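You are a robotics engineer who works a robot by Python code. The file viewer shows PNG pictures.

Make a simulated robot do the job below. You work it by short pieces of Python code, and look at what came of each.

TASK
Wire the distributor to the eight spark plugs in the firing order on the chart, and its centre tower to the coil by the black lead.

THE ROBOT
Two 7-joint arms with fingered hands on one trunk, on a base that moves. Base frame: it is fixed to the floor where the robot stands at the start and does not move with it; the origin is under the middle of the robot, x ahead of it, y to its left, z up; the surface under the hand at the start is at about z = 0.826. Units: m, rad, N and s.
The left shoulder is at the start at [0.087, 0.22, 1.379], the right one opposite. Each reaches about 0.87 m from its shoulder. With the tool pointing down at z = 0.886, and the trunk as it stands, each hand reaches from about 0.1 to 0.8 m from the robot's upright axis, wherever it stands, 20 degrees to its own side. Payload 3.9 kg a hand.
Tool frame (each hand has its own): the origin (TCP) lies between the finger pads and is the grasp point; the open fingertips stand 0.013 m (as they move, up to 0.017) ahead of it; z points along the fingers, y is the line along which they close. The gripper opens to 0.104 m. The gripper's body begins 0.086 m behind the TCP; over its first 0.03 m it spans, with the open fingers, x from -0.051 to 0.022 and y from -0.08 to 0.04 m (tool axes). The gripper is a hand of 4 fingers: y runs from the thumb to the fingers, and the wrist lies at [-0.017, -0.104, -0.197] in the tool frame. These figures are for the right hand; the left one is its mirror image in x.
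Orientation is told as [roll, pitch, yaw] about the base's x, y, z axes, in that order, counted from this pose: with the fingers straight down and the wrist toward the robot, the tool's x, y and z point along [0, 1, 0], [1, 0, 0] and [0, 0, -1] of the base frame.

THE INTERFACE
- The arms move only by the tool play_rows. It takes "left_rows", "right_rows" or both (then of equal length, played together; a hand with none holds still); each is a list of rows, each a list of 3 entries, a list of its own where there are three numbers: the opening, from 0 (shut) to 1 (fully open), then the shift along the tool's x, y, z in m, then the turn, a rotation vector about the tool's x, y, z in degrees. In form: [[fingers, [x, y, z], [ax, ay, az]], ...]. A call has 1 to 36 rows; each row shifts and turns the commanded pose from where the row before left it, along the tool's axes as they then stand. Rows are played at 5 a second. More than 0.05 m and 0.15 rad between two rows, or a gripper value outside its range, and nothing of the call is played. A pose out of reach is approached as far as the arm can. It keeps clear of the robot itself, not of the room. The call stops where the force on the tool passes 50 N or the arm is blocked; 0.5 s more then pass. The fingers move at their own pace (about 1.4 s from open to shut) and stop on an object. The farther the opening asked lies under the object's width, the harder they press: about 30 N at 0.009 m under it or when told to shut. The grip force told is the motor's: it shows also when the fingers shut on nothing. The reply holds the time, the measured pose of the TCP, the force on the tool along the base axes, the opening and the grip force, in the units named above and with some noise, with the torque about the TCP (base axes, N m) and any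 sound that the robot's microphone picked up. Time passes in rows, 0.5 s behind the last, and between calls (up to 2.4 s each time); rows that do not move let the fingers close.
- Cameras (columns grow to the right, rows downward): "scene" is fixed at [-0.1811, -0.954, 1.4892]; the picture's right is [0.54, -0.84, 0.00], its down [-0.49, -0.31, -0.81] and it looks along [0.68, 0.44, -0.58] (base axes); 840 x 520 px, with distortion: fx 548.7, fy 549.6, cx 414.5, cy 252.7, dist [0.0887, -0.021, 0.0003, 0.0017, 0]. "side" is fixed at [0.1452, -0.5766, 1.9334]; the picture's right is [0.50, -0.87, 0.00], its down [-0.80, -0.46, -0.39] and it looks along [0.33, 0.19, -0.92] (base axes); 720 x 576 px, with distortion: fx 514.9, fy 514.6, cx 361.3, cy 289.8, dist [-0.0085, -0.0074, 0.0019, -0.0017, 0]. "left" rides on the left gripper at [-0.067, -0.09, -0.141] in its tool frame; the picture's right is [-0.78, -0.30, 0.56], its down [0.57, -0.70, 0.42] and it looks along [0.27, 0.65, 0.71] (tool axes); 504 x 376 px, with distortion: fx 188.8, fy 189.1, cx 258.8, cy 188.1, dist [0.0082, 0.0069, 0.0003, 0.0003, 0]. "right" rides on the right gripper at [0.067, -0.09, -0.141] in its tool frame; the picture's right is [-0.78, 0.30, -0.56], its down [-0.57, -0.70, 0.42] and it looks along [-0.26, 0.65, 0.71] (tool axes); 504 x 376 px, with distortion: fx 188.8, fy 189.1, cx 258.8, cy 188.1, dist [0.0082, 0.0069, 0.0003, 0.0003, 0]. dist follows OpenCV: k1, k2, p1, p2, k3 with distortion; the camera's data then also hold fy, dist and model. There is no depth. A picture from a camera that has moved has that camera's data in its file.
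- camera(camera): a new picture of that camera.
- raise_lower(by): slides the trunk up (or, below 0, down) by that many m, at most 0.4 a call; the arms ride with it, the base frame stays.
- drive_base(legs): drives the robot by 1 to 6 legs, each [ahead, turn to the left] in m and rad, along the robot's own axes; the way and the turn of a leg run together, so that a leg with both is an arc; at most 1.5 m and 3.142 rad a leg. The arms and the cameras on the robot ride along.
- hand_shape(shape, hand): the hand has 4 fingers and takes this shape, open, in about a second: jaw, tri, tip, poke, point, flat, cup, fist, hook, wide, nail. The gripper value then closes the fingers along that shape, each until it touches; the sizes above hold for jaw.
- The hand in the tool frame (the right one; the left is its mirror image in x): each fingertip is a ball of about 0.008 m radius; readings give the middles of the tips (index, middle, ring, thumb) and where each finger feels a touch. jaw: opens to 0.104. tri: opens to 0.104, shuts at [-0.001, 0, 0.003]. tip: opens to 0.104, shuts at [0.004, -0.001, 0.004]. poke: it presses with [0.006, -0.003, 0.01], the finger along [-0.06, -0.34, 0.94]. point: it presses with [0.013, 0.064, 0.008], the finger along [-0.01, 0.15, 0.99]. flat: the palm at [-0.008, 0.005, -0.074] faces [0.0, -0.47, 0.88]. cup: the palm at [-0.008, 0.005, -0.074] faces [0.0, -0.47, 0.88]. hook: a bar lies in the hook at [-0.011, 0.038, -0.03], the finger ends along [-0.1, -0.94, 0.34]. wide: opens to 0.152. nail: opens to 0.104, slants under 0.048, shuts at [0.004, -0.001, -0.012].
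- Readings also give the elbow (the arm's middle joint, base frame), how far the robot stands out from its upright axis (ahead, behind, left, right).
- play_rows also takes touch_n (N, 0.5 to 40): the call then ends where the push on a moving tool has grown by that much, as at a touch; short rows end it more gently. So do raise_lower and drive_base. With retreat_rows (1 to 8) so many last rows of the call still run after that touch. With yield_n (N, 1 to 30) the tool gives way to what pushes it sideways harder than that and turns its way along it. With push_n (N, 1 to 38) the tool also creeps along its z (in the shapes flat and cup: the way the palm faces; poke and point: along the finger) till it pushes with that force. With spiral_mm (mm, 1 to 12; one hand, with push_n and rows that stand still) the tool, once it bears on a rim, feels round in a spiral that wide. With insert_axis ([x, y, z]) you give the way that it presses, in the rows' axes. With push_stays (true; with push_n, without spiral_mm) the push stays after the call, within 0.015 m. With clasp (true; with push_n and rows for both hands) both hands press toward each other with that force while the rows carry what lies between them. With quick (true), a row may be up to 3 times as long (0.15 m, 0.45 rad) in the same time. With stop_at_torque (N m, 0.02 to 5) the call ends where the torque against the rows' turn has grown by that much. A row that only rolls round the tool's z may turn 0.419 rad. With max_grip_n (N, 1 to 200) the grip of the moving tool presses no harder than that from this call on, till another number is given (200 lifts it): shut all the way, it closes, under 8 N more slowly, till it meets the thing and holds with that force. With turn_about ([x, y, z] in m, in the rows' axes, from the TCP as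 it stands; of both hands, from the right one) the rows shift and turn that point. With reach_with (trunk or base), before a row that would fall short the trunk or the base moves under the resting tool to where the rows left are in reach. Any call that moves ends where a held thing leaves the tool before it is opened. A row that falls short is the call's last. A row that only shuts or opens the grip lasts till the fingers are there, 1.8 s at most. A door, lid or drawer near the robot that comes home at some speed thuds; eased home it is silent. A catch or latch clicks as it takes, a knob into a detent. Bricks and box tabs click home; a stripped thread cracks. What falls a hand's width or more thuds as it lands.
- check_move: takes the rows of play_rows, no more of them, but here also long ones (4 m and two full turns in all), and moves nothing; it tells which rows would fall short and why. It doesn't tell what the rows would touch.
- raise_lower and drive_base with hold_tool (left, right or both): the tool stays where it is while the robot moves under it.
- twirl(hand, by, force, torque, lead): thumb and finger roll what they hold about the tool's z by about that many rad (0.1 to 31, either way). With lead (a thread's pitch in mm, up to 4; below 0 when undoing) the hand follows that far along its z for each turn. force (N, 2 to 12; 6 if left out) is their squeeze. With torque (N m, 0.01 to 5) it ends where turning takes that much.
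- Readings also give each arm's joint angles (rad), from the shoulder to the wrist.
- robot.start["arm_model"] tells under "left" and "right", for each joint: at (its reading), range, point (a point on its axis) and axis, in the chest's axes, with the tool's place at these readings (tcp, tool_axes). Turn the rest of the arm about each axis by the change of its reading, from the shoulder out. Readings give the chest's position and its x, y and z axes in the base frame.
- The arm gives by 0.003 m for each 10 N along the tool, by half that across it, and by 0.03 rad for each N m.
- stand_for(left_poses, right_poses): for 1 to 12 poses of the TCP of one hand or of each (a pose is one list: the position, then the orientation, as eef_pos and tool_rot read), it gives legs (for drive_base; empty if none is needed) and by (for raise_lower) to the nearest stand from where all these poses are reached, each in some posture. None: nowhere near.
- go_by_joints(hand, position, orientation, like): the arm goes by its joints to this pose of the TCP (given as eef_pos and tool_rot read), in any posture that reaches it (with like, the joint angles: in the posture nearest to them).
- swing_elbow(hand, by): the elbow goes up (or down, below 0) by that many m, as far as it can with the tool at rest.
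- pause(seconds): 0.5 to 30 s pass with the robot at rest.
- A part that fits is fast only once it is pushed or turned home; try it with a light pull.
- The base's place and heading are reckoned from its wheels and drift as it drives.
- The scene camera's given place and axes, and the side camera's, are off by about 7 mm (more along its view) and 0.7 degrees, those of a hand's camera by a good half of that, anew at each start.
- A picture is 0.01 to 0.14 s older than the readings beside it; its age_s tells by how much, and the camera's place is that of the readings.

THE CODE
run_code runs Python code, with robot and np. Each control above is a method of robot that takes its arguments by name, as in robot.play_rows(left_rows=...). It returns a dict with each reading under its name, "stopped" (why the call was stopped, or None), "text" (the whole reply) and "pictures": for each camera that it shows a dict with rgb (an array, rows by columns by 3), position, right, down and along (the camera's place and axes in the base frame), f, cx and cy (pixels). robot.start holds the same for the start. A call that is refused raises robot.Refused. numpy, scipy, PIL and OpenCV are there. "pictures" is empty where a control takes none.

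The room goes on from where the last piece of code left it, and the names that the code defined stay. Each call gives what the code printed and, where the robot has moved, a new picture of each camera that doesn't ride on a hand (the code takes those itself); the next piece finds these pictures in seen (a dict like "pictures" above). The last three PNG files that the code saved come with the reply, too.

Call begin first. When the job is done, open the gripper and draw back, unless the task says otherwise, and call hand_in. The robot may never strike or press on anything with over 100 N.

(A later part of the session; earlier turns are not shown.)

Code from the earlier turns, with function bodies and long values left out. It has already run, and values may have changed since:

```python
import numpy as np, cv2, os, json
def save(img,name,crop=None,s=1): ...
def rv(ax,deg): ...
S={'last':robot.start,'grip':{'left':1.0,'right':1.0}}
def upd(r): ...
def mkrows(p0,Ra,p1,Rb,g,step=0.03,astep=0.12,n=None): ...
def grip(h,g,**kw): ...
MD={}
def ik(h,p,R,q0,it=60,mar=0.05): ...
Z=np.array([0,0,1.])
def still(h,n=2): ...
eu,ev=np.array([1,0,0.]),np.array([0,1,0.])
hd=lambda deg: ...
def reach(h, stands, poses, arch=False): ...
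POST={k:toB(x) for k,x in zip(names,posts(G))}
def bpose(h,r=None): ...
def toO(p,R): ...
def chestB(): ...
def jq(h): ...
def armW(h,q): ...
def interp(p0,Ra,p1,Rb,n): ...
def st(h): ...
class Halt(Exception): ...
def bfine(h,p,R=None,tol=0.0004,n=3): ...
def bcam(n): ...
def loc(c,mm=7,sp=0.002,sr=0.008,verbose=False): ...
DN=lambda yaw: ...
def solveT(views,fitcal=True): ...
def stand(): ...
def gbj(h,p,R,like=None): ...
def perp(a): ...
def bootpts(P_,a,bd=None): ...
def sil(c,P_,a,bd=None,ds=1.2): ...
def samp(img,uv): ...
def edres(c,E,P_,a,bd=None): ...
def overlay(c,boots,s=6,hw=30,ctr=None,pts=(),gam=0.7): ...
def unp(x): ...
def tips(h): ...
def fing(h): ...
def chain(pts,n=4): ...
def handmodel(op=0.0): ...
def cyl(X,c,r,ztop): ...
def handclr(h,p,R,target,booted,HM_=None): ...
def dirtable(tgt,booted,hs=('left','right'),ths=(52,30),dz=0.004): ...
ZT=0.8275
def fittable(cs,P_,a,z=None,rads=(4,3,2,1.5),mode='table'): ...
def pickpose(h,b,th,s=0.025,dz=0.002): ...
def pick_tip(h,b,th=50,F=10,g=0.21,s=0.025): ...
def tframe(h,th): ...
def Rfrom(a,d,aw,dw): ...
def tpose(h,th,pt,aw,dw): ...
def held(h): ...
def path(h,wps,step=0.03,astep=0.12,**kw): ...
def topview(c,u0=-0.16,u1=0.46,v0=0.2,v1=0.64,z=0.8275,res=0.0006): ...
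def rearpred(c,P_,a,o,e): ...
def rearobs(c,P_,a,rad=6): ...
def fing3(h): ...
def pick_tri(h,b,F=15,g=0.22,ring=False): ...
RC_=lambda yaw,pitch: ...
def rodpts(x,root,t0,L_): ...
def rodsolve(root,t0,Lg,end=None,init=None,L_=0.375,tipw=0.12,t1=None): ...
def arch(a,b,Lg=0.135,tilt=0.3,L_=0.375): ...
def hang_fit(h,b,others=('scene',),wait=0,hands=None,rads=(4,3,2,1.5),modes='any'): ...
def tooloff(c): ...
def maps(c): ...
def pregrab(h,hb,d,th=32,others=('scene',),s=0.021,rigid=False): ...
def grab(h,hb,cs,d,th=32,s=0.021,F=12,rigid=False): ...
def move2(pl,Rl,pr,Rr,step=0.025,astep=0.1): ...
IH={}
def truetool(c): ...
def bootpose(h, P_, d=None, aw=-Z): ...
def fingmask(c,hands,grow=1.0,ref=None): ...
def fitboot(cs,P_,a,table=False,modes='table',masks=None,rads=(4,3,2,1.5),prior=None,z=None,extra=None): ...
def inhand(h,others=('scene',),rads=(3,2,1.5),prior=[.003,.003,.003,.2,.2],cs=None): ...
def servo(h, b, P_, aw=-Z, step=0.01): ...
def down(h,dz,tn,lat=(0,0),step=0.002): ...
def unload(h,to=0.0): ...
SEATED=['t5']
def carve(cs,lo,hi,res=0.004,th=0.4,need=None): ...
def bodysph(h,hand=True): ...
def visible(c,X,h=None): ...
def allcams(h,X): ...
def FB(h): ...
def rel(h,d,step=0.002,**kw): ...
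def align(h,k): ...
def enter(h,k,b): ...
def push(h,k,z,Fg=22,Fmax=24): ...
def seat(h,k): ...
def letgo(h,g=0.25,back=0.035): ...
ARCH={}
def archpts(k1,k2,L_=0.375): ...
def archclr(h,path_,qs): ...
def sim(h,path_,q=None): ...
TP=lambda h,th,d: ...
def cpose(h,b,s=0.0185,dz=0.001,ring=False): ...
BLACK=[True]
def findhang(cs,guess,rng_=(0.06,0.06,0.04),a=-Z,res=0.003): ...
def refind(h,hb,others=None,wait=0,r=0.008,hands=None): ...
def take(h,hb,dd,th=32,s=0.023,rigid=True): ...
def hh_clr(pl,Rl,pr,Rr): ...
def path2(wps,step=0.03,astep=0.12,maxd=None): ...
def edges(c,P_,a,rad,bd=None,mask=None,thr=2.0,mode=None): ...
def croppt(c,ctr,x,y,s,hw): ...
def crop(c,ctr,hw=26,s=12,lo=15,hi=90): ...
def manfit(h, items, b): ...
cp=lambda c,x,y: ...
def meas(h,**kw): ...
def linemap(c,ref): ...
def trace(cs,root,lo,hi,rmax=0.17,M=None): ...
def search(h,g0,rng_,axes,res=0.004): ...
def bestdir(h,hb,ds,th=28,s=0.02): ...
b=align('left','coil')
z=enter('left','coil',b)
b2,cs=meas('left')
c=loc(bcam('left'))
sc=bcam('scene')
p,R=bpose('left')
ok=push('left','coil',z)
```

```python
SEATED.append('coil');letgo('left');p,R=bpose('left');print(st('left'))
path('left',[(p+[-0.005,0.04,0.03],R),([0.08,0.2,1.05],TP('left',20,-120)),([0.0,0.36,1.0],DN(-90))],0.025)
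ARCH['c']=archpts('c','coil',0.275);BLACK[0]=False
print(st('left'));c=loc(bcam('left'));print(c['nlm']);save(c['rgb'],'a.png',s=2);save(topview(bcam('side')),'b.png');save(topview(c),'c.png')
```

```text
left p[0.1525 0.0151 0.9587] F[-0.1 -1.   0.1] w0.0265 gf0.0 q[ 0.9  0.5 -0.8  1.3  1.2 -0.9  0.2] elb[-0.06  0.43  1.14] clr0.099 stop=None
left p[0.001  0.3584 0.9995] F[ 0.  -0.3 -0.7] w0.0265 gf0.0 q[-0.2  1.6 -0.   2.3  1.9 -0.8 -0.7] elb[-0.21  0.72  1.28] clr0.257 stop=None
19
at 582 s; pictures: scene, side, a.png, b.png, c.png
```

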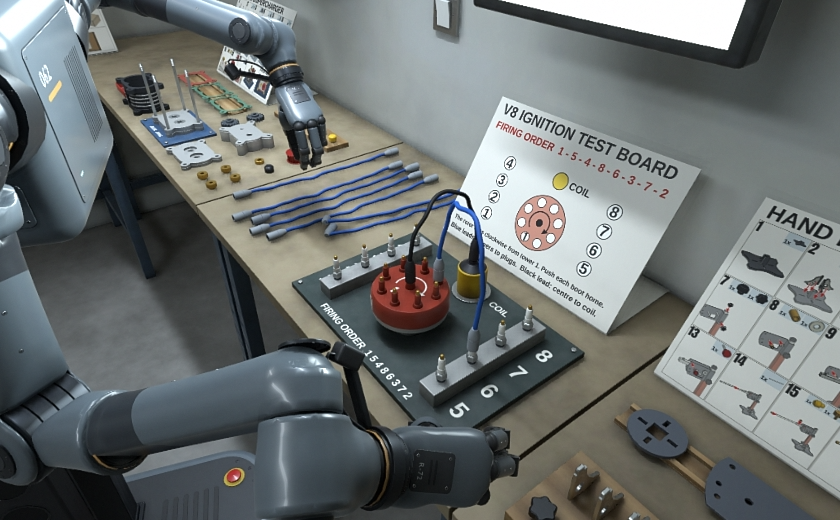

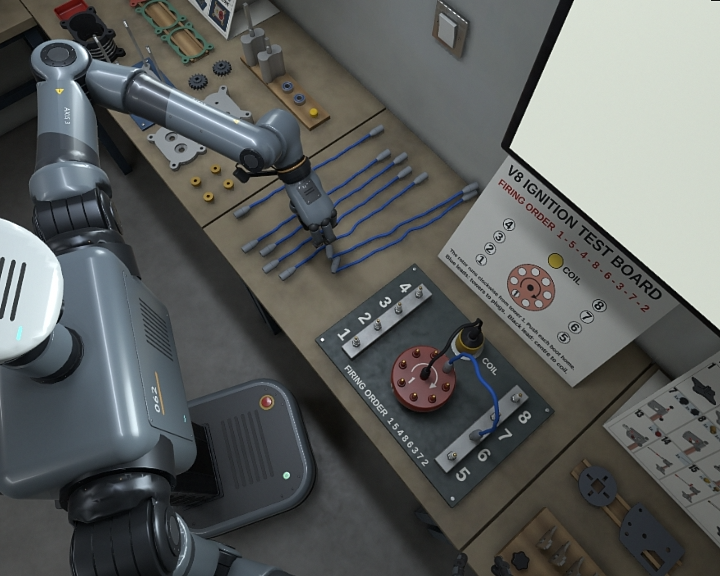

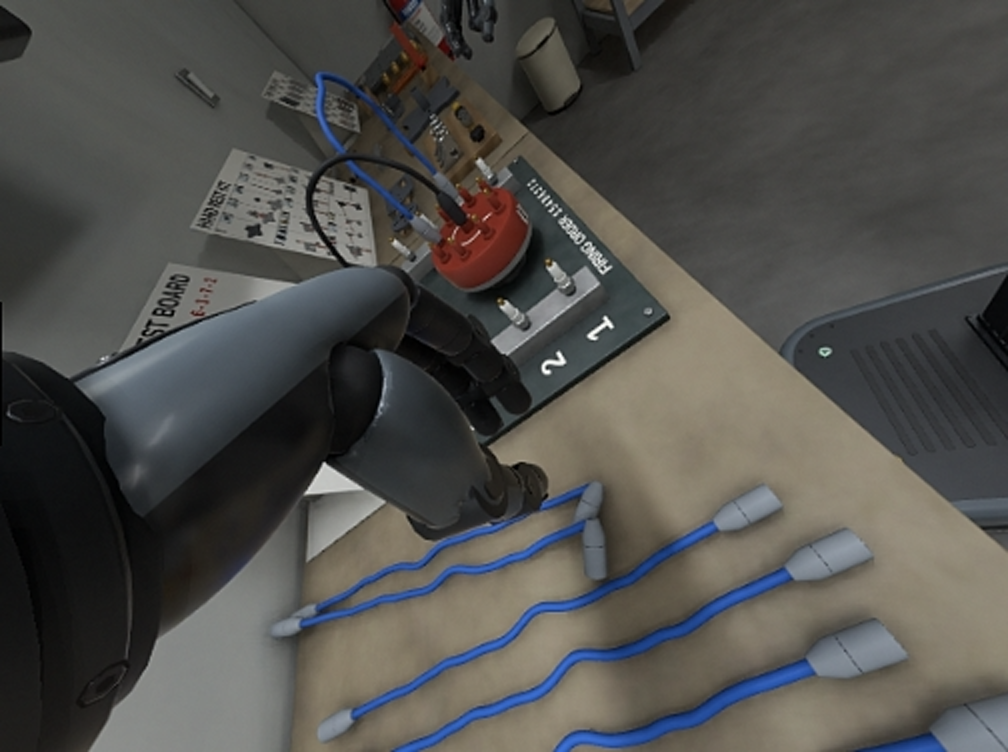

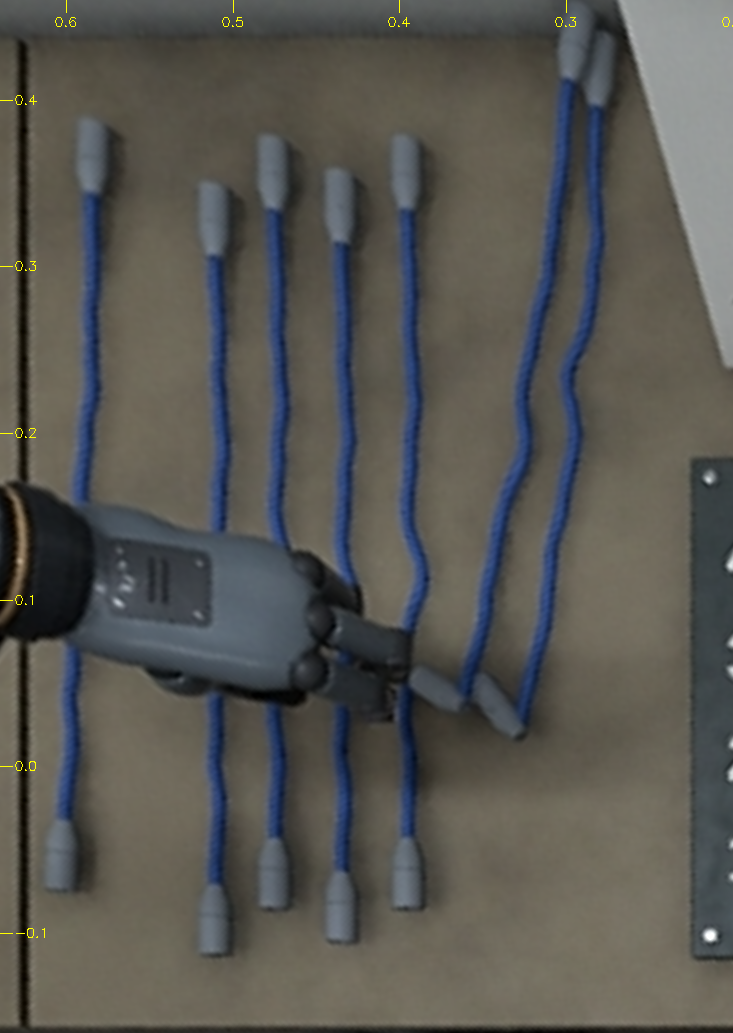

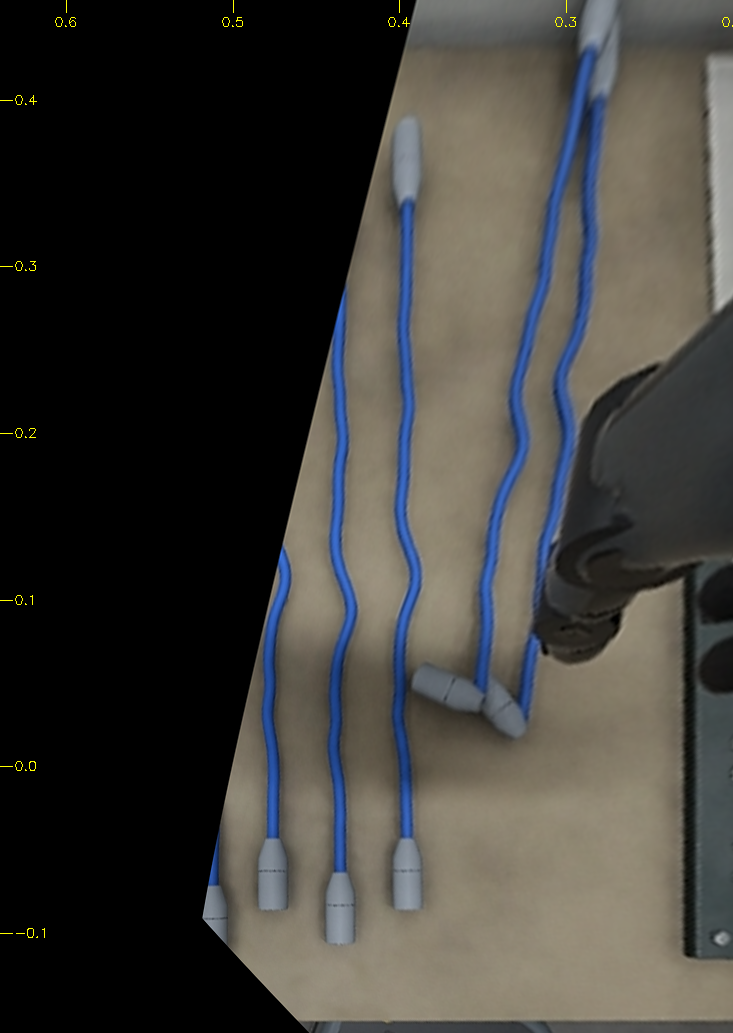

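```python
print(MD['right']['lo'].round(2),MD['right']['hi'].round(2));print(MD['left']['lo'].round(2),MD['left']['hi'].round(2));print(stand())
s0=stand()
for cz in (1.274,1.37):
  s1=s0[:3]+(cz,)
  for dd in (60,80,100,120):
    out=[]
    for th,z in ((32,1.0),(0,1.1),(-30,1.2),(-60,1.28),(-90,1.34),(-120,1.38),(-148,1.40)):
        sc_,q=reach('right',[s1],[(np.array([0.06,0.22,z]),TP('right',th,dd))]);out.append((th,round(sc_[0,0],2)))
    print(cz,dd,out,q[0,0].round(1))
```

```text
[-1.15 -0.4  -2.57  0.03 -2.86 -2.01 -3.  ] [2.97 2.57 2.57 2.51 2.86 2.01 3.  ]
[-1.15 -0.4  -2.57  0.03 -2.86 -2.01 -3.  ] [2.97 2.57 2.57 2.51 2.86 2.01 3.  ]
(np.float64(-0.4706777212319066), np.float64(0.26595493132223613), np.float64(-20.508958877727565), np.float64(1.273380251665112))
1.274 60 [(32, np.float64(0.61)), (0, np.float64(0.34)), (-30, np.float64(0.26)), (-60, np.float64(-1.01)), (-90, np.float64(-1.06)), (-120, np.float64(-1.06)), (-148, np.float64(0.12))] [ 1.4 -0.3 -1.1  0.7 -1.1 -1.9 -1. ]
1.274 80 [(32, np.float64(0.62)), (0, np.float64(0.45)), (-30, np.float64(0.28)), (-60, np.float64(0.16)), (-90, np.float64(0.07)), (-120, np.float64(-1.0)), (-148, np.float64(0.28))] [ 1.3 -0.1 -1.2  1.1 -1.2 -1.7 -0.9]
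1.274 100 [(32, np.float64(0.69)), (0, np.float64(0.53)), (-30, np.float64(0.34)), (-60, np.float64(0.23)), (-90, np.float64(-1.02)), (-120, np.float64(0.21)), (-148, np.float64(0.45))] [ 1.3  0.1 -1.2  1.4 -1.1 -1.5 -0.8]
1.274 120 [(32, np.float64(0.85)), (0, np.float64(0.61)), (-30, np.float64(0.34)), (-60, np.float64(0.13)), (-90, np.float64(0.23)), (-120, np.float64(0.42)), (-148, np.float64(0.65))] [ 1.3  0.3 -1.3  1.6 -1.1 -1.4 -0.6]
1.37 60 [(32, np.float64(0.79)), (0, np.float64(0.37)), (-30, np.float64(0.24)), (-60, np.float64(-1.02)), (-90, np.float64(-1.07)), (-120, np.float64(-1.09)), (-148, np.float64(-1.02))] [ 1.2 -0.3 -1.1  0.7 -1.3 -1.9 -0.9]
1.37 80 [(32, np.float64(0.78)), (0, np.float64(0.5)), (-30, np.float64(0.31)), (-60, np.float64(0.19)), (-90, np.float64(-1.01)), (-120, np.float64(-1.03)), (-148, np.float64(0.22))] [ 1.2 -0.2 -1.2  0.9 -1.3 -1.8 -0.8]
1.37 100 [(32, np.float64(0.84)), (0, np.float64(0.66)), (-30, np.float64(0.41)), (-60, np.float64(0.27)), (-90, np.float64(0.14)), (-120, np.float64(0.2)), (-148, np.float64(0.39))] [ 1.  -0.  -1.2  1.3 -1.4 -1.5 -0.7]
1.37 120 [(32, np.float64(0.84)), (0, np.float64(0.71)), (-30, np.float64(0.42)), (-60, np.float64(0.22)), (-90, np.float64(0.29)), (-120, np.float64(0.42)), (-148, np.float64(0.57))] [ 1.1  0.2 -1.4  1.5 -1.2 -1.4 -0.4]
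at 582 s; pictures: none, as the robot has not moved
```

```python
def simq(h,path_,q,cz=None):
    c,Rc=chestB();c=c.copy()
    if cz: c[2]=cz
    qs=[];es=[]
    for p,R in path_:
        q,e=ik(h,Rc.T@(p-c),Rc.T@R,q,40,0.02);qs.append(q);es.append(e)
    qs=np.array(qs);m=MD[h];return qs,max(es),np.minimum(qs-m['lo'],m['hi']-qs).min()
for cz in(1.274,1.37):
  p0=np.array([0.07,0.33,1.0]);R0_=TP('right',30,80);q0=reach('right',[s0[:3]+(cz,)],[(p0,R0_)])[1][0,0];print(q0.round(1))
  for al in(40,60,80,100,120):
    for p1 in([0.03,0.30,1.38],[-0.03,0.3,1.38]):
      pp=[(p0+(np.array(p1)-p0)*t,rv(hd(al),-160*t)@R0_) for t in np.linspace(0,1,17)]
      qs,e,jm=simq('right',pp,q0,cz);print(cz,al,p1,round(e,4),round(jm,2),qs[8].round(1),qs[-1].round(1),pp[8][1][:,2].round(2))
```

```text
[ 0.8  0.1 -1.2  1.7  0.3 -1.2  1.6]
1.274 40 [0.03, 0.3, 1.38] 0.0002 0.26 [ 1.4  0.1 -1.5  1.8 -0.3 -1.7  1.3] [ 2.   0.4 -1.9  1.8 -0.8 -1.6  0.9] [ 0.81 -0.36 -0.47]
1.274 40 [-0.03, 0.3, 1.38] 0.0002 0.15 [ 1.4  0.1 -1.6  1.9 -0.3 -1.8  1.2] [ 2.1  0.5 -1.9  2.  -0.8 -1.7  0.7] [ 0.81 -0.36 -0.47]
1.274 60 [0.03, 0.3, 1.38] 0.0002 0.55 [ 1.1  0.3 -1.5  1.8 -0.8 -1.4  1.6] [ 1.7  0.5 -1.7  1.6 -1.6 -1.3  1.6] [ 0.95 -0.   -0.32]
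1.274 60 [-0.03, 0.3, 1.38] 0.0002 0.55 [ 1.1  0.3 -1.5  1.9 -0.8 -1.4  1.5] [ 1.7  0.6 -1.7  1.8 -1.6 -1.3  1.5] [ 0.95 -0.   -0.32]
1.274 80 [0.03, 0.3, 1.38] 0.0002 0.48 [ 0.9  0.3 -1.3  1.7 -1.3 -1.   2.1] [ 1.4  0.3 -1.3  1.1 -2.2 -1.5  2.5] [ 0.93  0.34 -0.15]
1.274 80 [-0.03, 0.3, 1.38] 0.0002 0.55 [ 0.8  0.4 -1.4  1.8 -1.3 -1.   2. ] [ 1.4  0.4 -1.3  1.4 -2.2 -1.4  2.4] [ 0.93  0.34 -0.15]
1.274 100 [0.03, 0.3, 1.38] 0.0412 0.02 [ 0.6  0.3 -1.1  1.6 -1.9 -0.7  2.8] [ 1.6  0.1 -1.5  0.8 -1.8 -2.   3. ] [0.79 0.62 0.02]
1.274 100 [-0.03, 0.3, 1.38] 0.0055 0.02 [ 0.6  0.3 -1.1  1.7 -1.8 -0.7  2.8] [ 1.5  0.1 -1.4  1.  -2.  -2.   3. ] [0.79 0.62 0.02]
1.274 120 [0.03, 0.3, 1.38] 0.0214 0.02 [-0.1 -0.4 -0.7  1.6 -0.6  0.4  1.2] [ 1.3 -0.4 -0.9  0.6  0.9  2.   0.6] [0.6  0.79 0.17]
1.274 120 [-0.03, 0.3, 1.38] 0.0004 0.02 [-0.2 -0.4 -0.8  1.7 -0.7  0.5  1.3] [ 1.1 -0.4 -0.9  0.9  0.6  1.9  0.5] [0.6  0.79 0.17]
[ 0.8  0.1 -1.3  1.5  0.2 -0.9  1.6]
1.37 40 [0.03, 0.3, 1.38] 0.0002 0.28 [ 1.2  0.1 -1.7  1.6 -0.5 -1.6  1.3] [ 1.8  0.3 -2.   1.7 -1.  -1.6  0.8] [ 0.81 -0.36 -0.47]
1.37 40 [-0.03, 0.3, 1.38] 0.0002 0.17 [ 1.1  0.1 -1.7  1.7 -0.6 -1.7  1.3] [ 1.8  0.3 -2.   1.9 -1.  -1.7  0.7] [ 0.81 -0.36 -0.47]
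1.37 60 [0.03, 0.3, 1.38] 0.0002 0.54 [ 0.9  0.2 -1.6  1.6 -1.1 -1.3  1.7] [ 1.5  0.4 -1.7  1.4 -1.8 -1.4  1.6] [ 0.95 -0.   -0.32]
1.37 60 [-0.03, 0.3, 1.38] 0.0002 0.54 [ 0.9  0.2 -1.6  1.7 -1.1 -1.4  1.7] [ 1.5  0.5 -1.7  1.7 -1.8 -1.4  1.4] [ 0.95 -0.   -0.32]
1.37 80 [0.03, 0.3, 1.38] 0.0002 0.34 [ 0.7  0.3 -1.4  1.5 -1.6 -1.   2.3] [ 1.3  0.2 -1.3  1.  -2.4 -1.7  2.5] [ 0.93  0.34 -0.15]
1.37 80 [-0.03, 0.3, 1.38] 0.0002 0.44 [ 0.7  0.3 -1.4  1.6 -1.6 -1.   2.3] [ 1.2  0.3 -1.3  1.3 -2.4 -1.6  2.3] [ 0.93  0.34 -0.15]
1.37 100 [0.03, 0.3, 1.38] 0.0521 0.02 [ 0.8  0.3 -1.5  1.4 -1.7 -1.1  3. ] [ 1.3  0.  -1.4  0.8 -2.1 -2.   3. ] [0.79 0.62 0.02]
1.37 100 [-0.03, 0.3, 1.38] 0.0181 0.02 [ 0.6  0.3 -1.2  1.5 -2.  -0.9  3. ] [ 1.3  0.1 -1.3  0.9 -2.3 -2.   3. ] [0.79 0.62 0.02]
1.37 120 [0.03, 0.3, 1.38] 0.0472 0.02 [-0.1 -0.4 -0.7  1.3 -0.5  0.7  1.1] [ 1.  -0.4 -1.   0.7  0.7  2.   0.6] [0.6  0.79 0.17]
1.37 120 [-0.03, 0.3, 1.38] 0.0191 0.02 [-0.2 -0.4 -0.7  1.4 -0.6  0.7  1.1] [ 0.9 -0.4 -0.9  0.8  0.5  2.   0.5] [0.6  0.79 0.17]
at 582 s; pictures: none, as the robot has not moved
```

```python
def RUP(t,al=60,R=None): return rv(hd(al),-t)@(TP('right',30,80) if R is None else R)
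def seatpose(h,k,d,th=27,z=-0.018): return tpose(h,th,POST[k]+[0,0,z+0.02],-Z,hd(d))
L=[([-0.066,0.396,0.83],DN(-90)),([-0.09,0.51,0.83],DN(-90)),([-0.055,0.6,0.83],DN(-90)),([-0.03,0.4,0.97],DN(-90)),([0.04,0.38,1.12],TP('left',20,-175)),([0.06,0.36,1.26],TP('left',45,-165)),([0.05,0.33,1.40],TP('left',60,-160)),([-0.06,0.44,1.22],TP('left',20,-190)),([-0.03,0.40,1.04],TP('left',-10,-210)),([0.04,0.33,0.99],TP('left',30,-90))]
L=[(np.array(p,float),R) for p,R in L]
LS=[seatpose('left',k,d) for k,d in[('t4',-100),('p4',-90),('p3',-90),('t7',-20),('t2',-40),('p2',-90),('p1',-90)]]
Rr=[(np.array([0.09,0.35,0.99]),TP('right',30,80)),(np.array([0.11,0.29,1.2]),RUP(80)),(np.array([0.06,0.30,1.38]),RUP(160))]
RS=[seatpose('right',k,d) for k,d in[('p8',88),('t3',30),('t6',70),('p7',88),('p5',88),('t8',20),('t1',-10)]]
for cz in(1.22,1.274,1.32,1.37):
    s1=[s0[:3]+(cz,)];print(cz);print(' L',reach('left',s1,L)[0][0].round(2),reach('left',s1,LS)[0][0].round(2));print(' R',reach('right',s1,Rr)[0][0].round(2),reach('right',s1,RS)[0][0].round(2))
```

```text
1.22
 L [ 0.45  0.41  0.55  0.3   0.66  0.26  0.17  0.34  0.43 -1.01] [0.63 0.57 0.42 0.19 0.29 0.27 0.19]
 R [0.58 0.64 0.86] [0.76 0.4  0.47 0.76 0.56 0.3  0.22]
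1.274
 L [ 0.6   0.53  0.73  0.46  0.76  0.28  0.18  0.43  0.39 -1.01] [0.69 0.69 0.53 0.2  0.35 0.41 0.31]
 R [0.55 0.63 0.78] [0.76 0.53 0.53 0.76 0.69 0.4  0.29]
1.32
 L [0.73 0.73 0.88 0.48 0.78 0.35 0.19 0.44 0.48 0.2 ] [0.79 0.78 0.63 0.12 0.41 0.51 0.41]
 R [0.51 0.65 0.71] [0.76 0.65 0.63 0.76 0.86 0.5  0.34]
1.37
 L [0.88 0.87 0.88 0.59 0.82 0.47 0.24 0.47 0.55 0.34] [ 0.9   0.78  0.78 -1.01  0.48  0.66  0.57]
 R [0.46 0.65 0.68] [0.69 0.73 0.74 0.76 0.86 0.62 0.41]
at 582 s; pictures: none, as the robot has not moved
```

```python
upd(robot.raise_lower(by=1.34-stand()[3]));print(stand())
path('right',[([-0.10,-0.25,1.2],TP('right',35,60)),([0.0,-0.03,1.22],TP('right',32,80))]);print(st('right'))
def hover(b,dz=0.04):
    p,R=cpose('left',b,ring=True);p0,_=bpose('left');grip('left',0.22)
    if p0[2]>p[2]+0.1: gbj('left',p+[0,0,0.11],R)
    path('left',[(p+[0,0,dz],R)],0.025);still('left')
    c=loc(bcam('left'));b=fitboot([c],*b,table=True,masks=[fingmask(c,['left'],1,b)]);print(b,S['fit'],c['nlm'],c['dx'].round(4));S['c']=c
    return b,c
b,c=hover((np.array([-0.0855,0.3958,ZT]),-eu));print(st('left'));save(np.hstack([overlay(c,[b],6,45),overlay(bcam('side'),[b],6,45)]),'a.png')
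```

```text
(np.float64(-0.47062555584574406), np.float64(0.2652287916851921), np.float64(-20.508958877727565), np.float64(1.340080251665112))
right p[ 0.0014 -0.03    1.2187] F[-0.2 -0.7 -0.8] w0.0406 gf0.1 q[ 0.5  0.5 -0.1  2.2  0.9 -1.7  0.8] elb[-0.37 -0.13  1.12] clr0.276 stop=None
(array([-0.085 ,  0.3956,  0.8275]), array([-0.9999,  0.0143,  0.    ])) [(50, 0.49, False)] 23 [ 0.0002  0.     -0.0002  0.0002 -0.0027  0.001 ]
left p[-0.0714  0.3973  0.872 ] F[-1.  -0.4  0.1] w0.0223 gf0.1 q[-0.   1.5 -0.9  1.9 -1.   0.4  1.6] elb[-0.21  0.71  1.29] clr0.130 stop=None
at 593 s; pictures: scene, side, a.png
```

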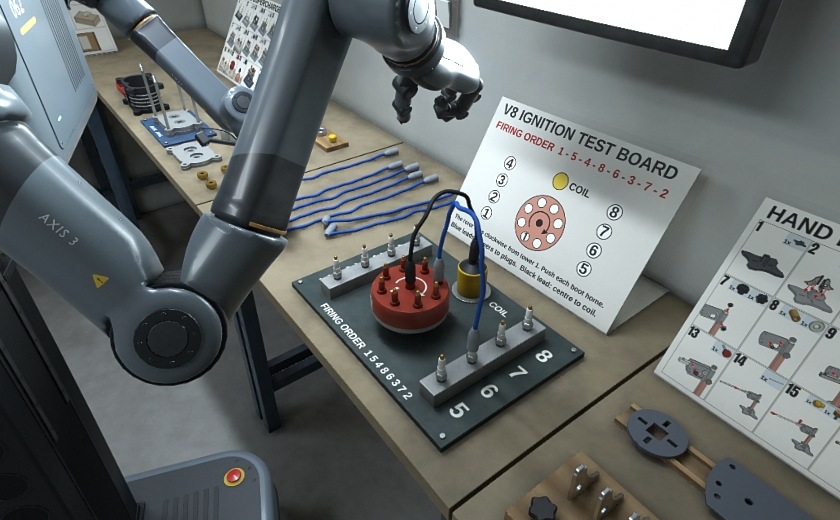

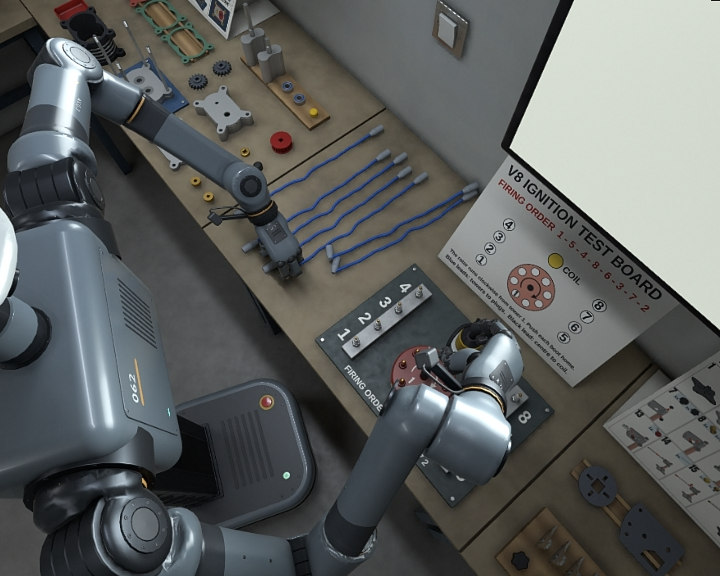

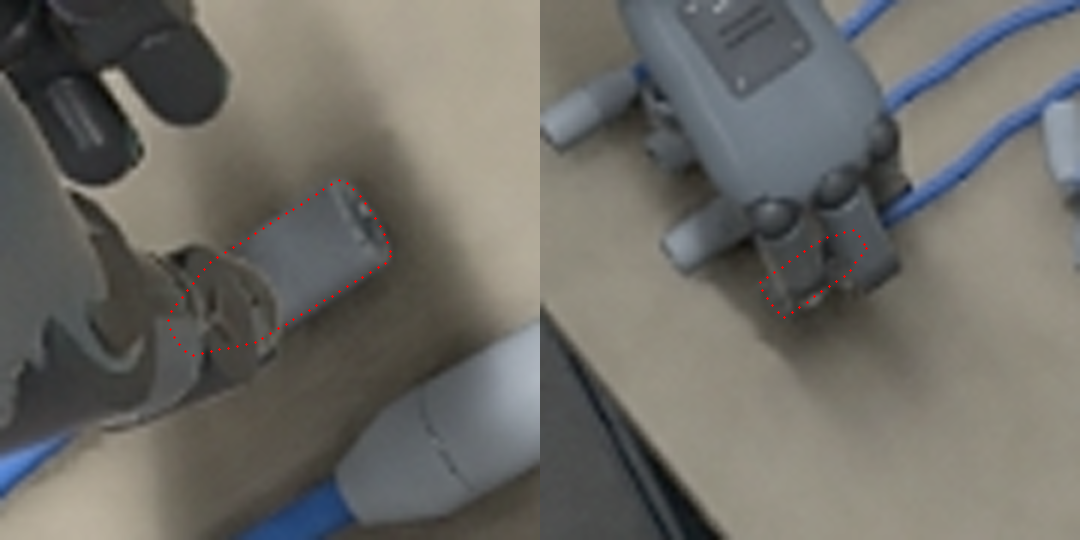

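```python
def LIFT(v): return [([-0.03,v,0.97],DN(-90)),([0.04,v,1.12],TP('left',20,-175)),([0.06,v,1.25],TP('left',45,-170)),([0.06,v-0.01,1.31],TP('left',55,-165)),([0.05,0.33,1.40],TP('left',60,-160))]
EXL=[([-0.04,0.42,1.30],TP('left',35,-180)),([-0.07,0.44,1.17],TP('left',10,-200)),([-0.03,0.39,1.04],TP('left',-10,-210))]
def dense(p0,R0_,wps,n=4):
    pp=[]
    for p,R in wps: p=np.array(p,float);pp+=interp(p0,R0_,p,R,n);p0,R0_=p,R
    return pp
def chkpath(h,wps):
    p0,Ra=bpose(h);rows=[]
    for p,R in wps:
        p=np.array(p,float);rows+=mkrows(*toO(p0,Ra),*toO(p,R),S['grip'][h],0.5,1.0);p0,Ra=p,R
    return robot.check_move(**{h+'_rows':rows})['text']
pp=dense(*bpose('left'),LIFT(0.396)+EXL);qs,e,jm=simq('left',pp,jq('left'));print(qs[3::4].round(1),e,jm)
print(chkpath('left',LIFT(0.396)+EXL))
qs,e,jm=simq('left',pp,np.array([-0.2,1.6,0,2.3,1.9,-0.8,-0.7]));print(qs[3::4].round(1),e,jm)
```

```text
[[ 0.   1.7 -0.7  2.  -0.9  0.6  1.7]
 [ 0.4  1.6 -0.7  1.7 -0.7  1.2  2.1]
 [ 0.7  1.5 -0.7  1.4 -0.6  1.7  2.5]
 [ 0.8  1.5 -0.7  1.3 -0.5  1.7  2.7]
 [ 0.9  1.4 -0.7  1.4 -0.4  1.6  3. ]
 [ 0.4  2.  -0.6  1.8 -0.3  1.6  2.2]
 [ 0.5  2.3 -0.9  2.1 -0.4  1.2  1.4]
 [ 0.4  1.9 -1.   2.1 -0.7  0.8  1.1]] 0.00043777270250781403 0.022502948127178346
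every row is in reach
left fingertips at the last pose, as now bent (base frame): [[0.504, -0.193, 1.037], [0.516, -0.207, 1.04], [0.542, -0.197, 1.1], [0.539, -0.173, 1.039]]
[[-0.3  1.6 -0.2  2.3  1.7 -0.7 -0.8]
 [ 0.2  1.5 -0.2  2.   2.2 -1.3 -0.6]
 [ 0.6  1.4 -0.2  1.6  2.5 -1.7 -0.3]
 [ 0.7  1.4 -0.2  1.5  2.6 -1.8 -0.1]
 [ 0.8  1.4 -0.2  1.5  2.6 -1.7  0.2]
 [-0.1  1.7  0.4  1.9  2.7 -1.7 -0.4]
 [-0.4  1.3  0.6  2.3  2.2 -1.6 -0.9]
 [-0.3  1.2  0.1  2.3  1.8 -1.3 -1.3]] 0.0003684286076359955 0.1391113406422031
at 593 s; pictures: scene, side
```

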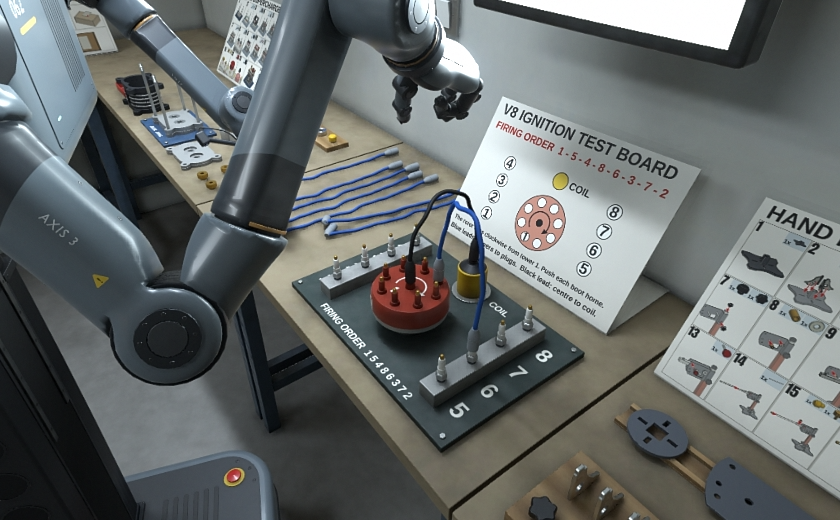

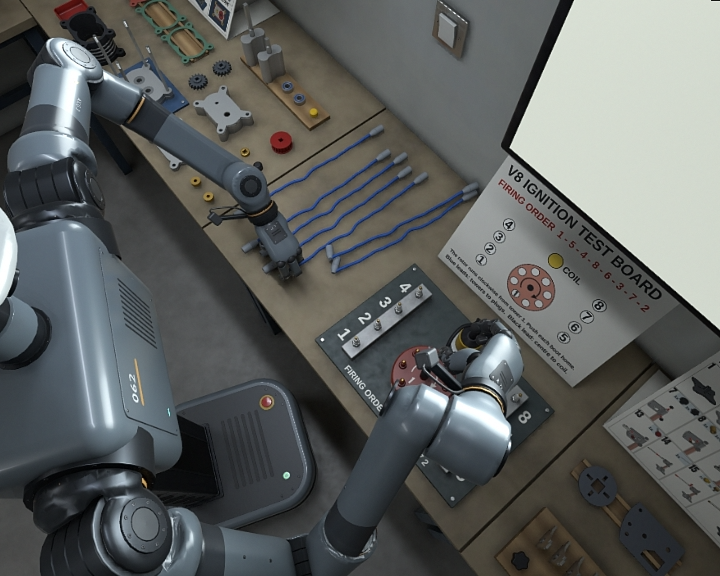

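```python
QPICK=[-0.1,1.4,-0.5,2.1,1.7,-0.5,-0.8]
p,R=bpose('left');path('left',[(p+[0,0,0.12],R)]);gbj('left',p+[0,0,0.12],R,like=QPICK);print(st('left'))
def hover(b,dz=0.04):
    p,R=cpose('left',b,ring=True);p0,_=bpose('left');grip('left',0.22)
    if np.linalg.norm((p0-p)[:2])>0.05: gbj('left',p+[0,0,0.14],R,like=QPICK)
    path('left',[(p+[0,0,dz],R)],0.025);still('left')
    c=loc(bcam('left'));b=fitboot([c],*b,table=True,masks=[fingmask(c,['left'],1,b)]);print(b,S['fit'],c['nlm'],c['dx'].round(4));S['c']=c
    return b,c
b,c=hover(b);print(st('left'));save(overlay(c,[b],6,45),'a.png')
pp=dense(*bpose('left'),LIFT(0.396)+EXL);qs,e,jm=simq('left',pp,jq('left'));print(qs[3::4].round(1),e,jm);print(chkpath('left',LIFT(0.396)+EXL)[:100])
```

```text
left p[-0.0702  0.3972  0.9928] F[-0.4 -0.1  0. ] w0.0223 gf0.0 q[-0.6  1.2  0.1  2.5  1.5 -1.  -0.8] elb[-0.32  0.73  1.25] clr0.250 stop=None
(array([-0.0849,  0.3957,  0.8275]), array([-1.    , -0.0003,  0.    ])) [(55, 0.49, False)] 22 [-0.0012 -0.0009  0.      0.0016 -0.0008 -0.0004]
left p[-0.0698  0.3966  0.8701] F[-0.6 -0.1  0.1] w0.0223 gf0.0 q[-0.4  1.1 -0.3  2.2  1.3 -0.9 -0.9] elb[-0.31  0.7   1.2 ] clr0.129 stop=None
[[-0.4  1.2 -0.   2.3  1.5 -1.  -0.8]
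 [ 0.1  1.3  0.   2.   2.  -1.5 -0.5]
 [ 0.5  1.3 -0.1  1.6  2.3 -1.8 -0.2]
 [ 0.6  1.3 -0.1  1.5  2.5 -1.8  0. ]
 [ 0.8  1.3 -0.1  1.5  2.6 -1.7  0.3]
 [ 0.1  1.4  0.4  2.   2.5 -1.8 -0.2]
 [-0.2  1.1  0.6  2.3  2.1 -1.8 -0.8]
 [-0.3  1.   0.2  2.3  1.6 -1.5 -1.3]] 0.00035317880367019143 0.146895462012953
every row is in reach
left fingertips at the last pose, as now bent (base frame): [[0.504, -0.193, 1
at 600 s; pictures: scene, side, a.png
```

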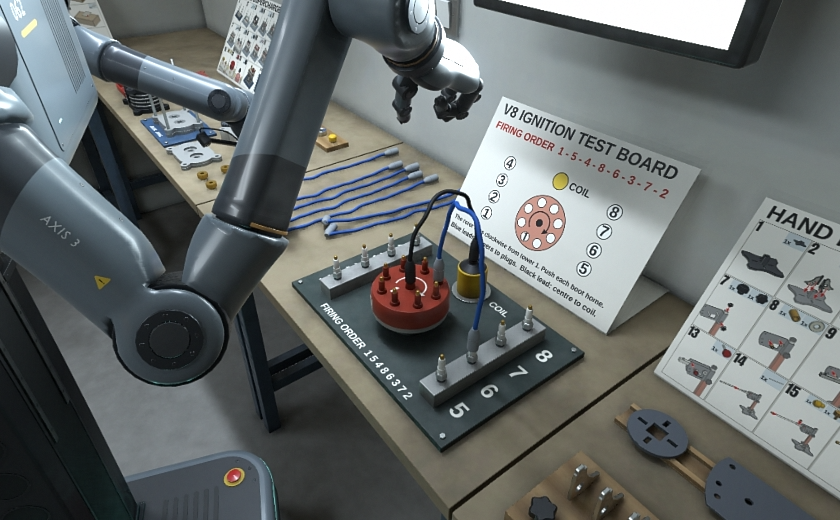

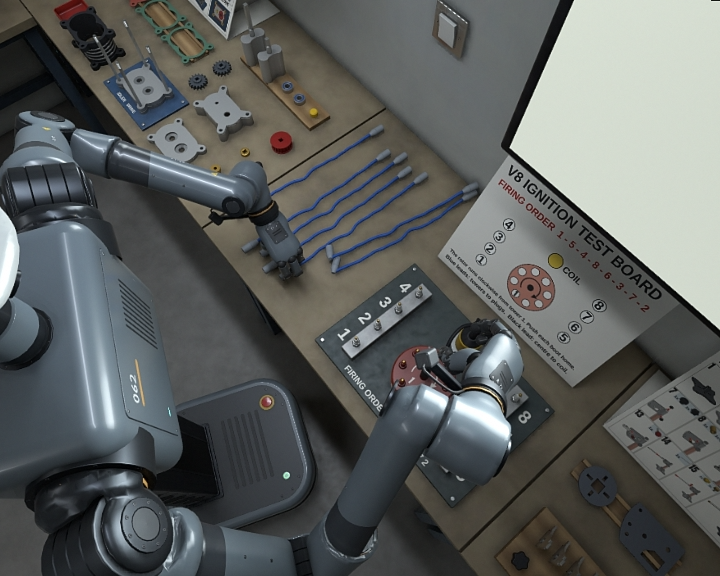

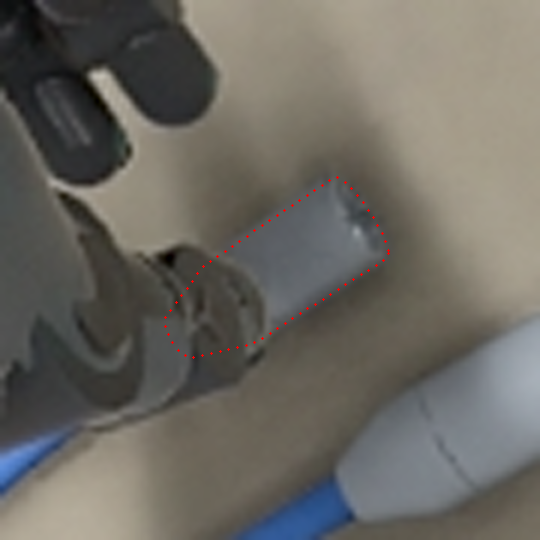

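```python
def three(h):
    tc=S['last'].get(h+'_touch') or [None]*4
    return all(tc[i] is not None for i in(0,1,3))
def picklift(b,c,v=None):
    off=tooloff(c)[0]*[1,1,0];print('off',off.round(4))
    pick_tri('left',(b[0]-off,b[1]),F=13,ring=True)
    if not three('left'): raise Halt('pick not on three tips')
    W=LIFT(b[0][1] if v is None else v)
    path('left',W[:2],0.03);print(fing3('left'));path('left',W[2:],0.015);print(st('left'),fing3('left'))
picklift(b,c)
path('right',[([0.04,0.12,1.2],TP('right',32,80)),([0.08,0.25,1.1],TP('right',32,80)),([0.08,0.25,1.02],TP('right',32,80))]);print(st('right'))
for i in range(3):
    hb=search('right',np.array([0.08,0.345,0.965]),(0.06,0.05,0.03),[-Z]);still('right')
save(np.hstack(S['im']),'a.png');print(fing3('left'))
```

```text
off [ 0.0005 -0.0007  0.    ]
STOPPED stopped in row 9 (left hand): the force on the tool changed by as much as was asked; the commanded pose now lies on the row's line, as far along as the tool got
left p[-0.0682  0.3954  0.8318] F[-0.4  0.2  0.4] w0.0223 gf0.1 q[-0.4 w0.0223 gf0.1 tips [-8.0, 18.9, 4.1][10.5, 19.3, 4.1][-0.2, -20.4, 3.5] touch NoneNoneNone[-2.9, -24.6, 14.0] [0.8277 0.8283]
left p[-0.0682  0.3954  0.8316] F[-0.5  0.5 -1. ] w0.0156 gf12.9 q[-0. w0.0156 gf12.9 tips [-7.9, 14.8, 2.5][11.2, 14.9, 4.1][0.0, -14.6, 2.3] touch [-7.7, 10.2, 5.1][10.3, 9.0, 3.5]None[0.5, -7.4, 2.6]
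left p[-0.0673  0.3948  0.8512] F[ 0.5 -0.5 -0.9] w0.0156 gf13.2 q[-0. w0.0156 gf13.2 tips [-7.9, 14.8, 2.5][11.2, 14.9, 4.1][0.0, -14.6, 2.3] touch [-8.0, 10.6, 4.9][11.3, 8.1, 3.2]None[-0.3, -8.1, 2.6]
w0.0162 gf12.8 tips [-7.9, 14.8, 2.5][10.9, 13.9, 2.9][0.0, -14.6, 2.3] touch [-7.2, 10.4, 4.8][11.5, 8.5, 3.8]None[0.1, -7.8, 3.9]
left p[0.0495 0.3324 1.3998] F[-0.6 -0.4 -0.7] w0.0163 gf12.9 q[ 0.8  1.3 -0.1  1.6  2.5 -1.7  0.3] elb[-0.1   0.63  1.32] clr0.196 stop=None w0.0163 gf12.9 tips [-7.9, 14.8, 2.5][10.9, 13.9, 2.9][0.0, -14.6, 2.3] touch [-8.3, 10.2, 4.5][10.1, 8.1, 3.9]None[0.5, -8.2, 4.8]
right p[0.0815 0.2499 1.0181] F[0.3 0.9 0.8] w0.0406 gf0.0 q[ 0.6  0.2 -1.   1.7  0.3 -1.   1.3] elb[-0.32 -0.05  1.11] clr0.160 stop=None
(array([0.09  , 0.3508, 0.9616]), array([-0.0326, -0.0529, -0.9981])) 3.02 ['right', 'side'] [(60, 0.26, True), (31, 0.14, True)]
(array([0.0907, 0.3521, 0.9622]), array([-0.0259, -0.0432, -0.9987])) 2.36 ['right', 'scene', 'side'] [(60, 0.26, True), (39, 0.27, False), (30, 0.1, True)]
(array([0.0907, 0.3521, 0.9623]), array([-0.0203, -0.0406, -0.999 ])) 2.36 ['right', 'scene', 'side'] [(60, 0.23, True), (41, 0.22, False), (30, 0.09, True)]
w0.0147 gf12.6 tips [-7.9, 14.8, 2.5][10.9, 13.9, 2.9][-0.6, -13.9, 2.9] touch [-8.1, 8.0, 5.0][11.7, 7.9, 4.9]None[0.1, -9.2, 4.6]
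at 622 s; pictures: scene, side, a.png
```

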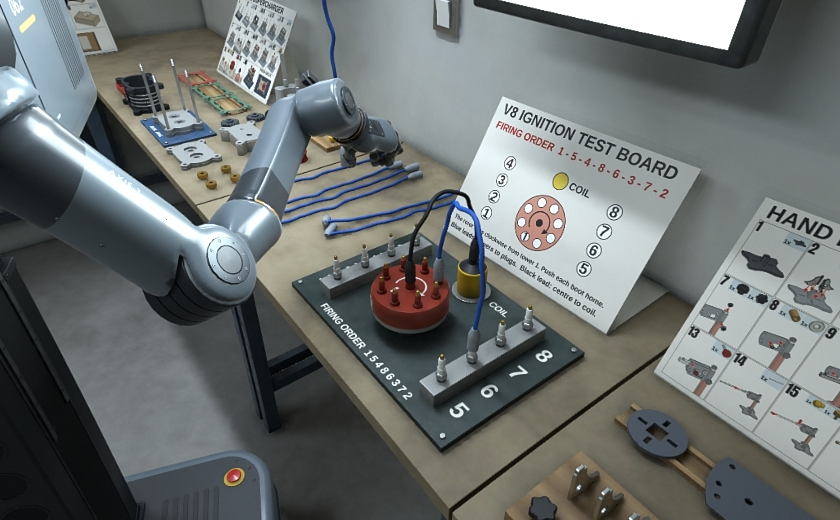

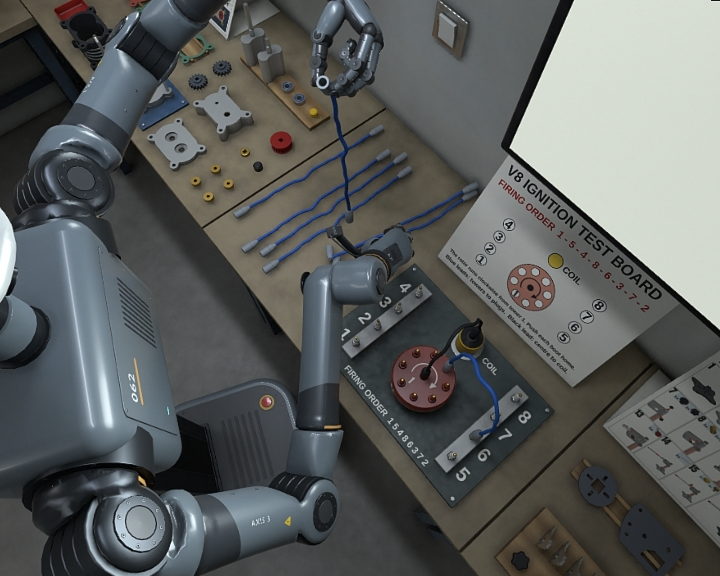

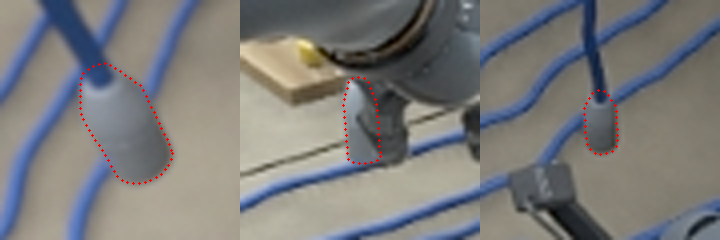

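```python
def pregrab(h,hb,d,th=32,others=('scene',),s=0.021,rigid=False):
    p,R=tpose(h,th,hb[0]-s*hb[1],hb[1] if rigid else -Z,d)
    path(h,[(p-0.04*d,R)],0.025);ok=0
    for i in range(10):
        b,cs,s_=refind(h,hb,others,wait=0.5);dd=np.linalg.norm((b[0]-0.02*b[1])-(hb[0]-0.02*hb[1]));hb=b
        ok=ok+1 if dd<0.0012 else 0
        if ok and i>0 and (i<3 or ok>1): break
    else:
        save(np.hstack([overlay(c,[hb],4,30) for c in cs]),'a.png');S['hb']=hb;raise Halt(f'boot not still {dd:.4f}')
    print('hang',hb,round(s_,2),S['fit'],'moved',round(dd,4),i,'nlm',cs[0]['nlm']);return hb,cs
take('right',(hb[0],-Z),80,th=30,s=0.020,rigid=False);print(st('right'),fing3('left'))
```

```text
['right', 'side']['right', 'side']hang (array([0.0911, 0.3515, 0.9611]), array([-0.0281, -0.0004, -0.9996])) 3.0 [(64, 0.22, True), (24, 0.21, True)] moved 0.0002 1 nlm 21
w0.0088 gf12.0 tips [7.7, 11.4, 4.2][-10.7, 11.1, 2.7][-1.5, -13.7, 3.5] touch [4.3, 7.0, 2.6][-7.4, 8.6, 5.0]None[-1.3, -8.1, 1.7]
['right'] right boot [0.0874 0.3533 0.9617] axis [-0.125  0.064 -0.99 ] theta 27.3 ytilt -7.5 mid [-1.3  0.6  0.8] [(33, 0.17, True)] [17] [ 0.  -0.8 -0.3]
right p[0.0904 0.3527 0.9832] F[ 0.4 -0.4 -0.7] w0.0088 gf12.0 q[ 0.7 -0.  -1.1  1.4  0.1 -1.   1.5] elb[-0.28  0.02  1.13] clr0.159 stop=None w0.0146 gf13.2 tips [-7.9, 14.8, 2.5][10.9, 13.9, 2.9][0.3, -14.1, 2.0] touch [-8.4, 8.9, 4.8][11.0, 9.6, 3.8]None[0.1, -8.6, 4.6]
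at 629 s; pictures: scene, side, a.png
```

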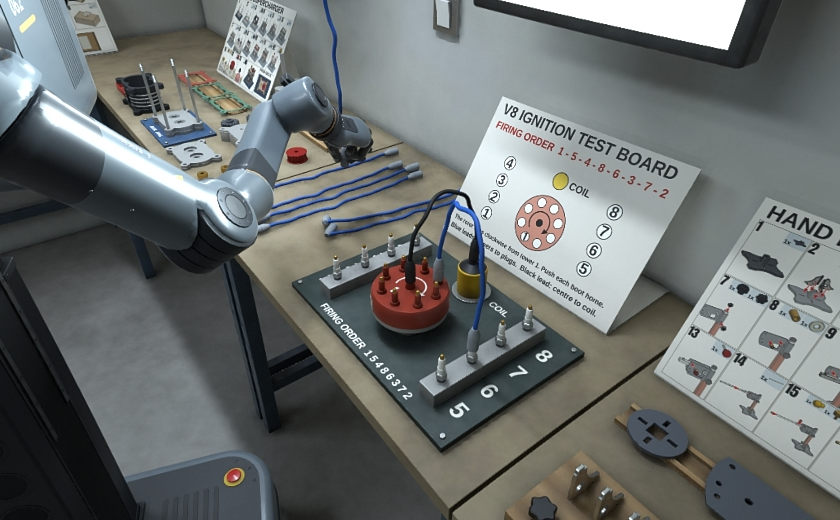

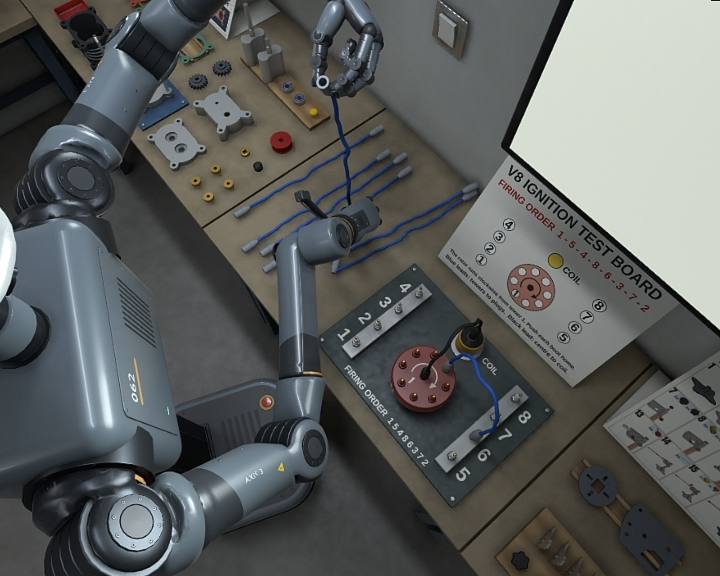

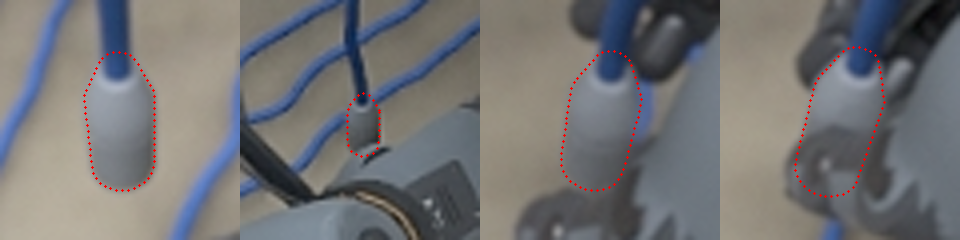

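```python
EX=[([0.0,0.39,1.35],TP('left',45,-175),[0.12,0.31,1.08],RUP(40)),([-0.08,0.44,1.24],TP('left',20,-195),[0.12,0.29,1.19],RUP(80)),([-0.08,0.43,1.12],TP('left',0,-205),[0.10,0.29,1.30],RUP(120)),([-0.03,0.38,1.05],TP('left',-10,-210),[0.07,0.30,1.385],RUP(160))]
path2(EX,maxd=0.40)
print(st('left'),fing3('left'));print(st('right'),fing3('right'))
b,cs=meas('right');save(np.hstack([overlay(c,[b],4,30) for c in cs]),'a.png');save(np.hstack([bcam('left')['rgb'],cs[0]['rgb']]),'b.png',s=1.5)
```

```text
Traceback (most recent call last):
  File "code110", line 2, in <module>
    path2(EX,maxd=0.40)
    ~~~~~^^^^^^^^^^^^^^
  File "code72", line 19, in path2
    if r['stopped']: raise Halt(r['stopped'])
                     ^^^^^^^^^^^^^^^^^^^^^^^^
Halt: stopped in row 13 (left hand): the held thing left the tool; the commanded pose is now the measured one
at 632 s; pictures: scene, side
```

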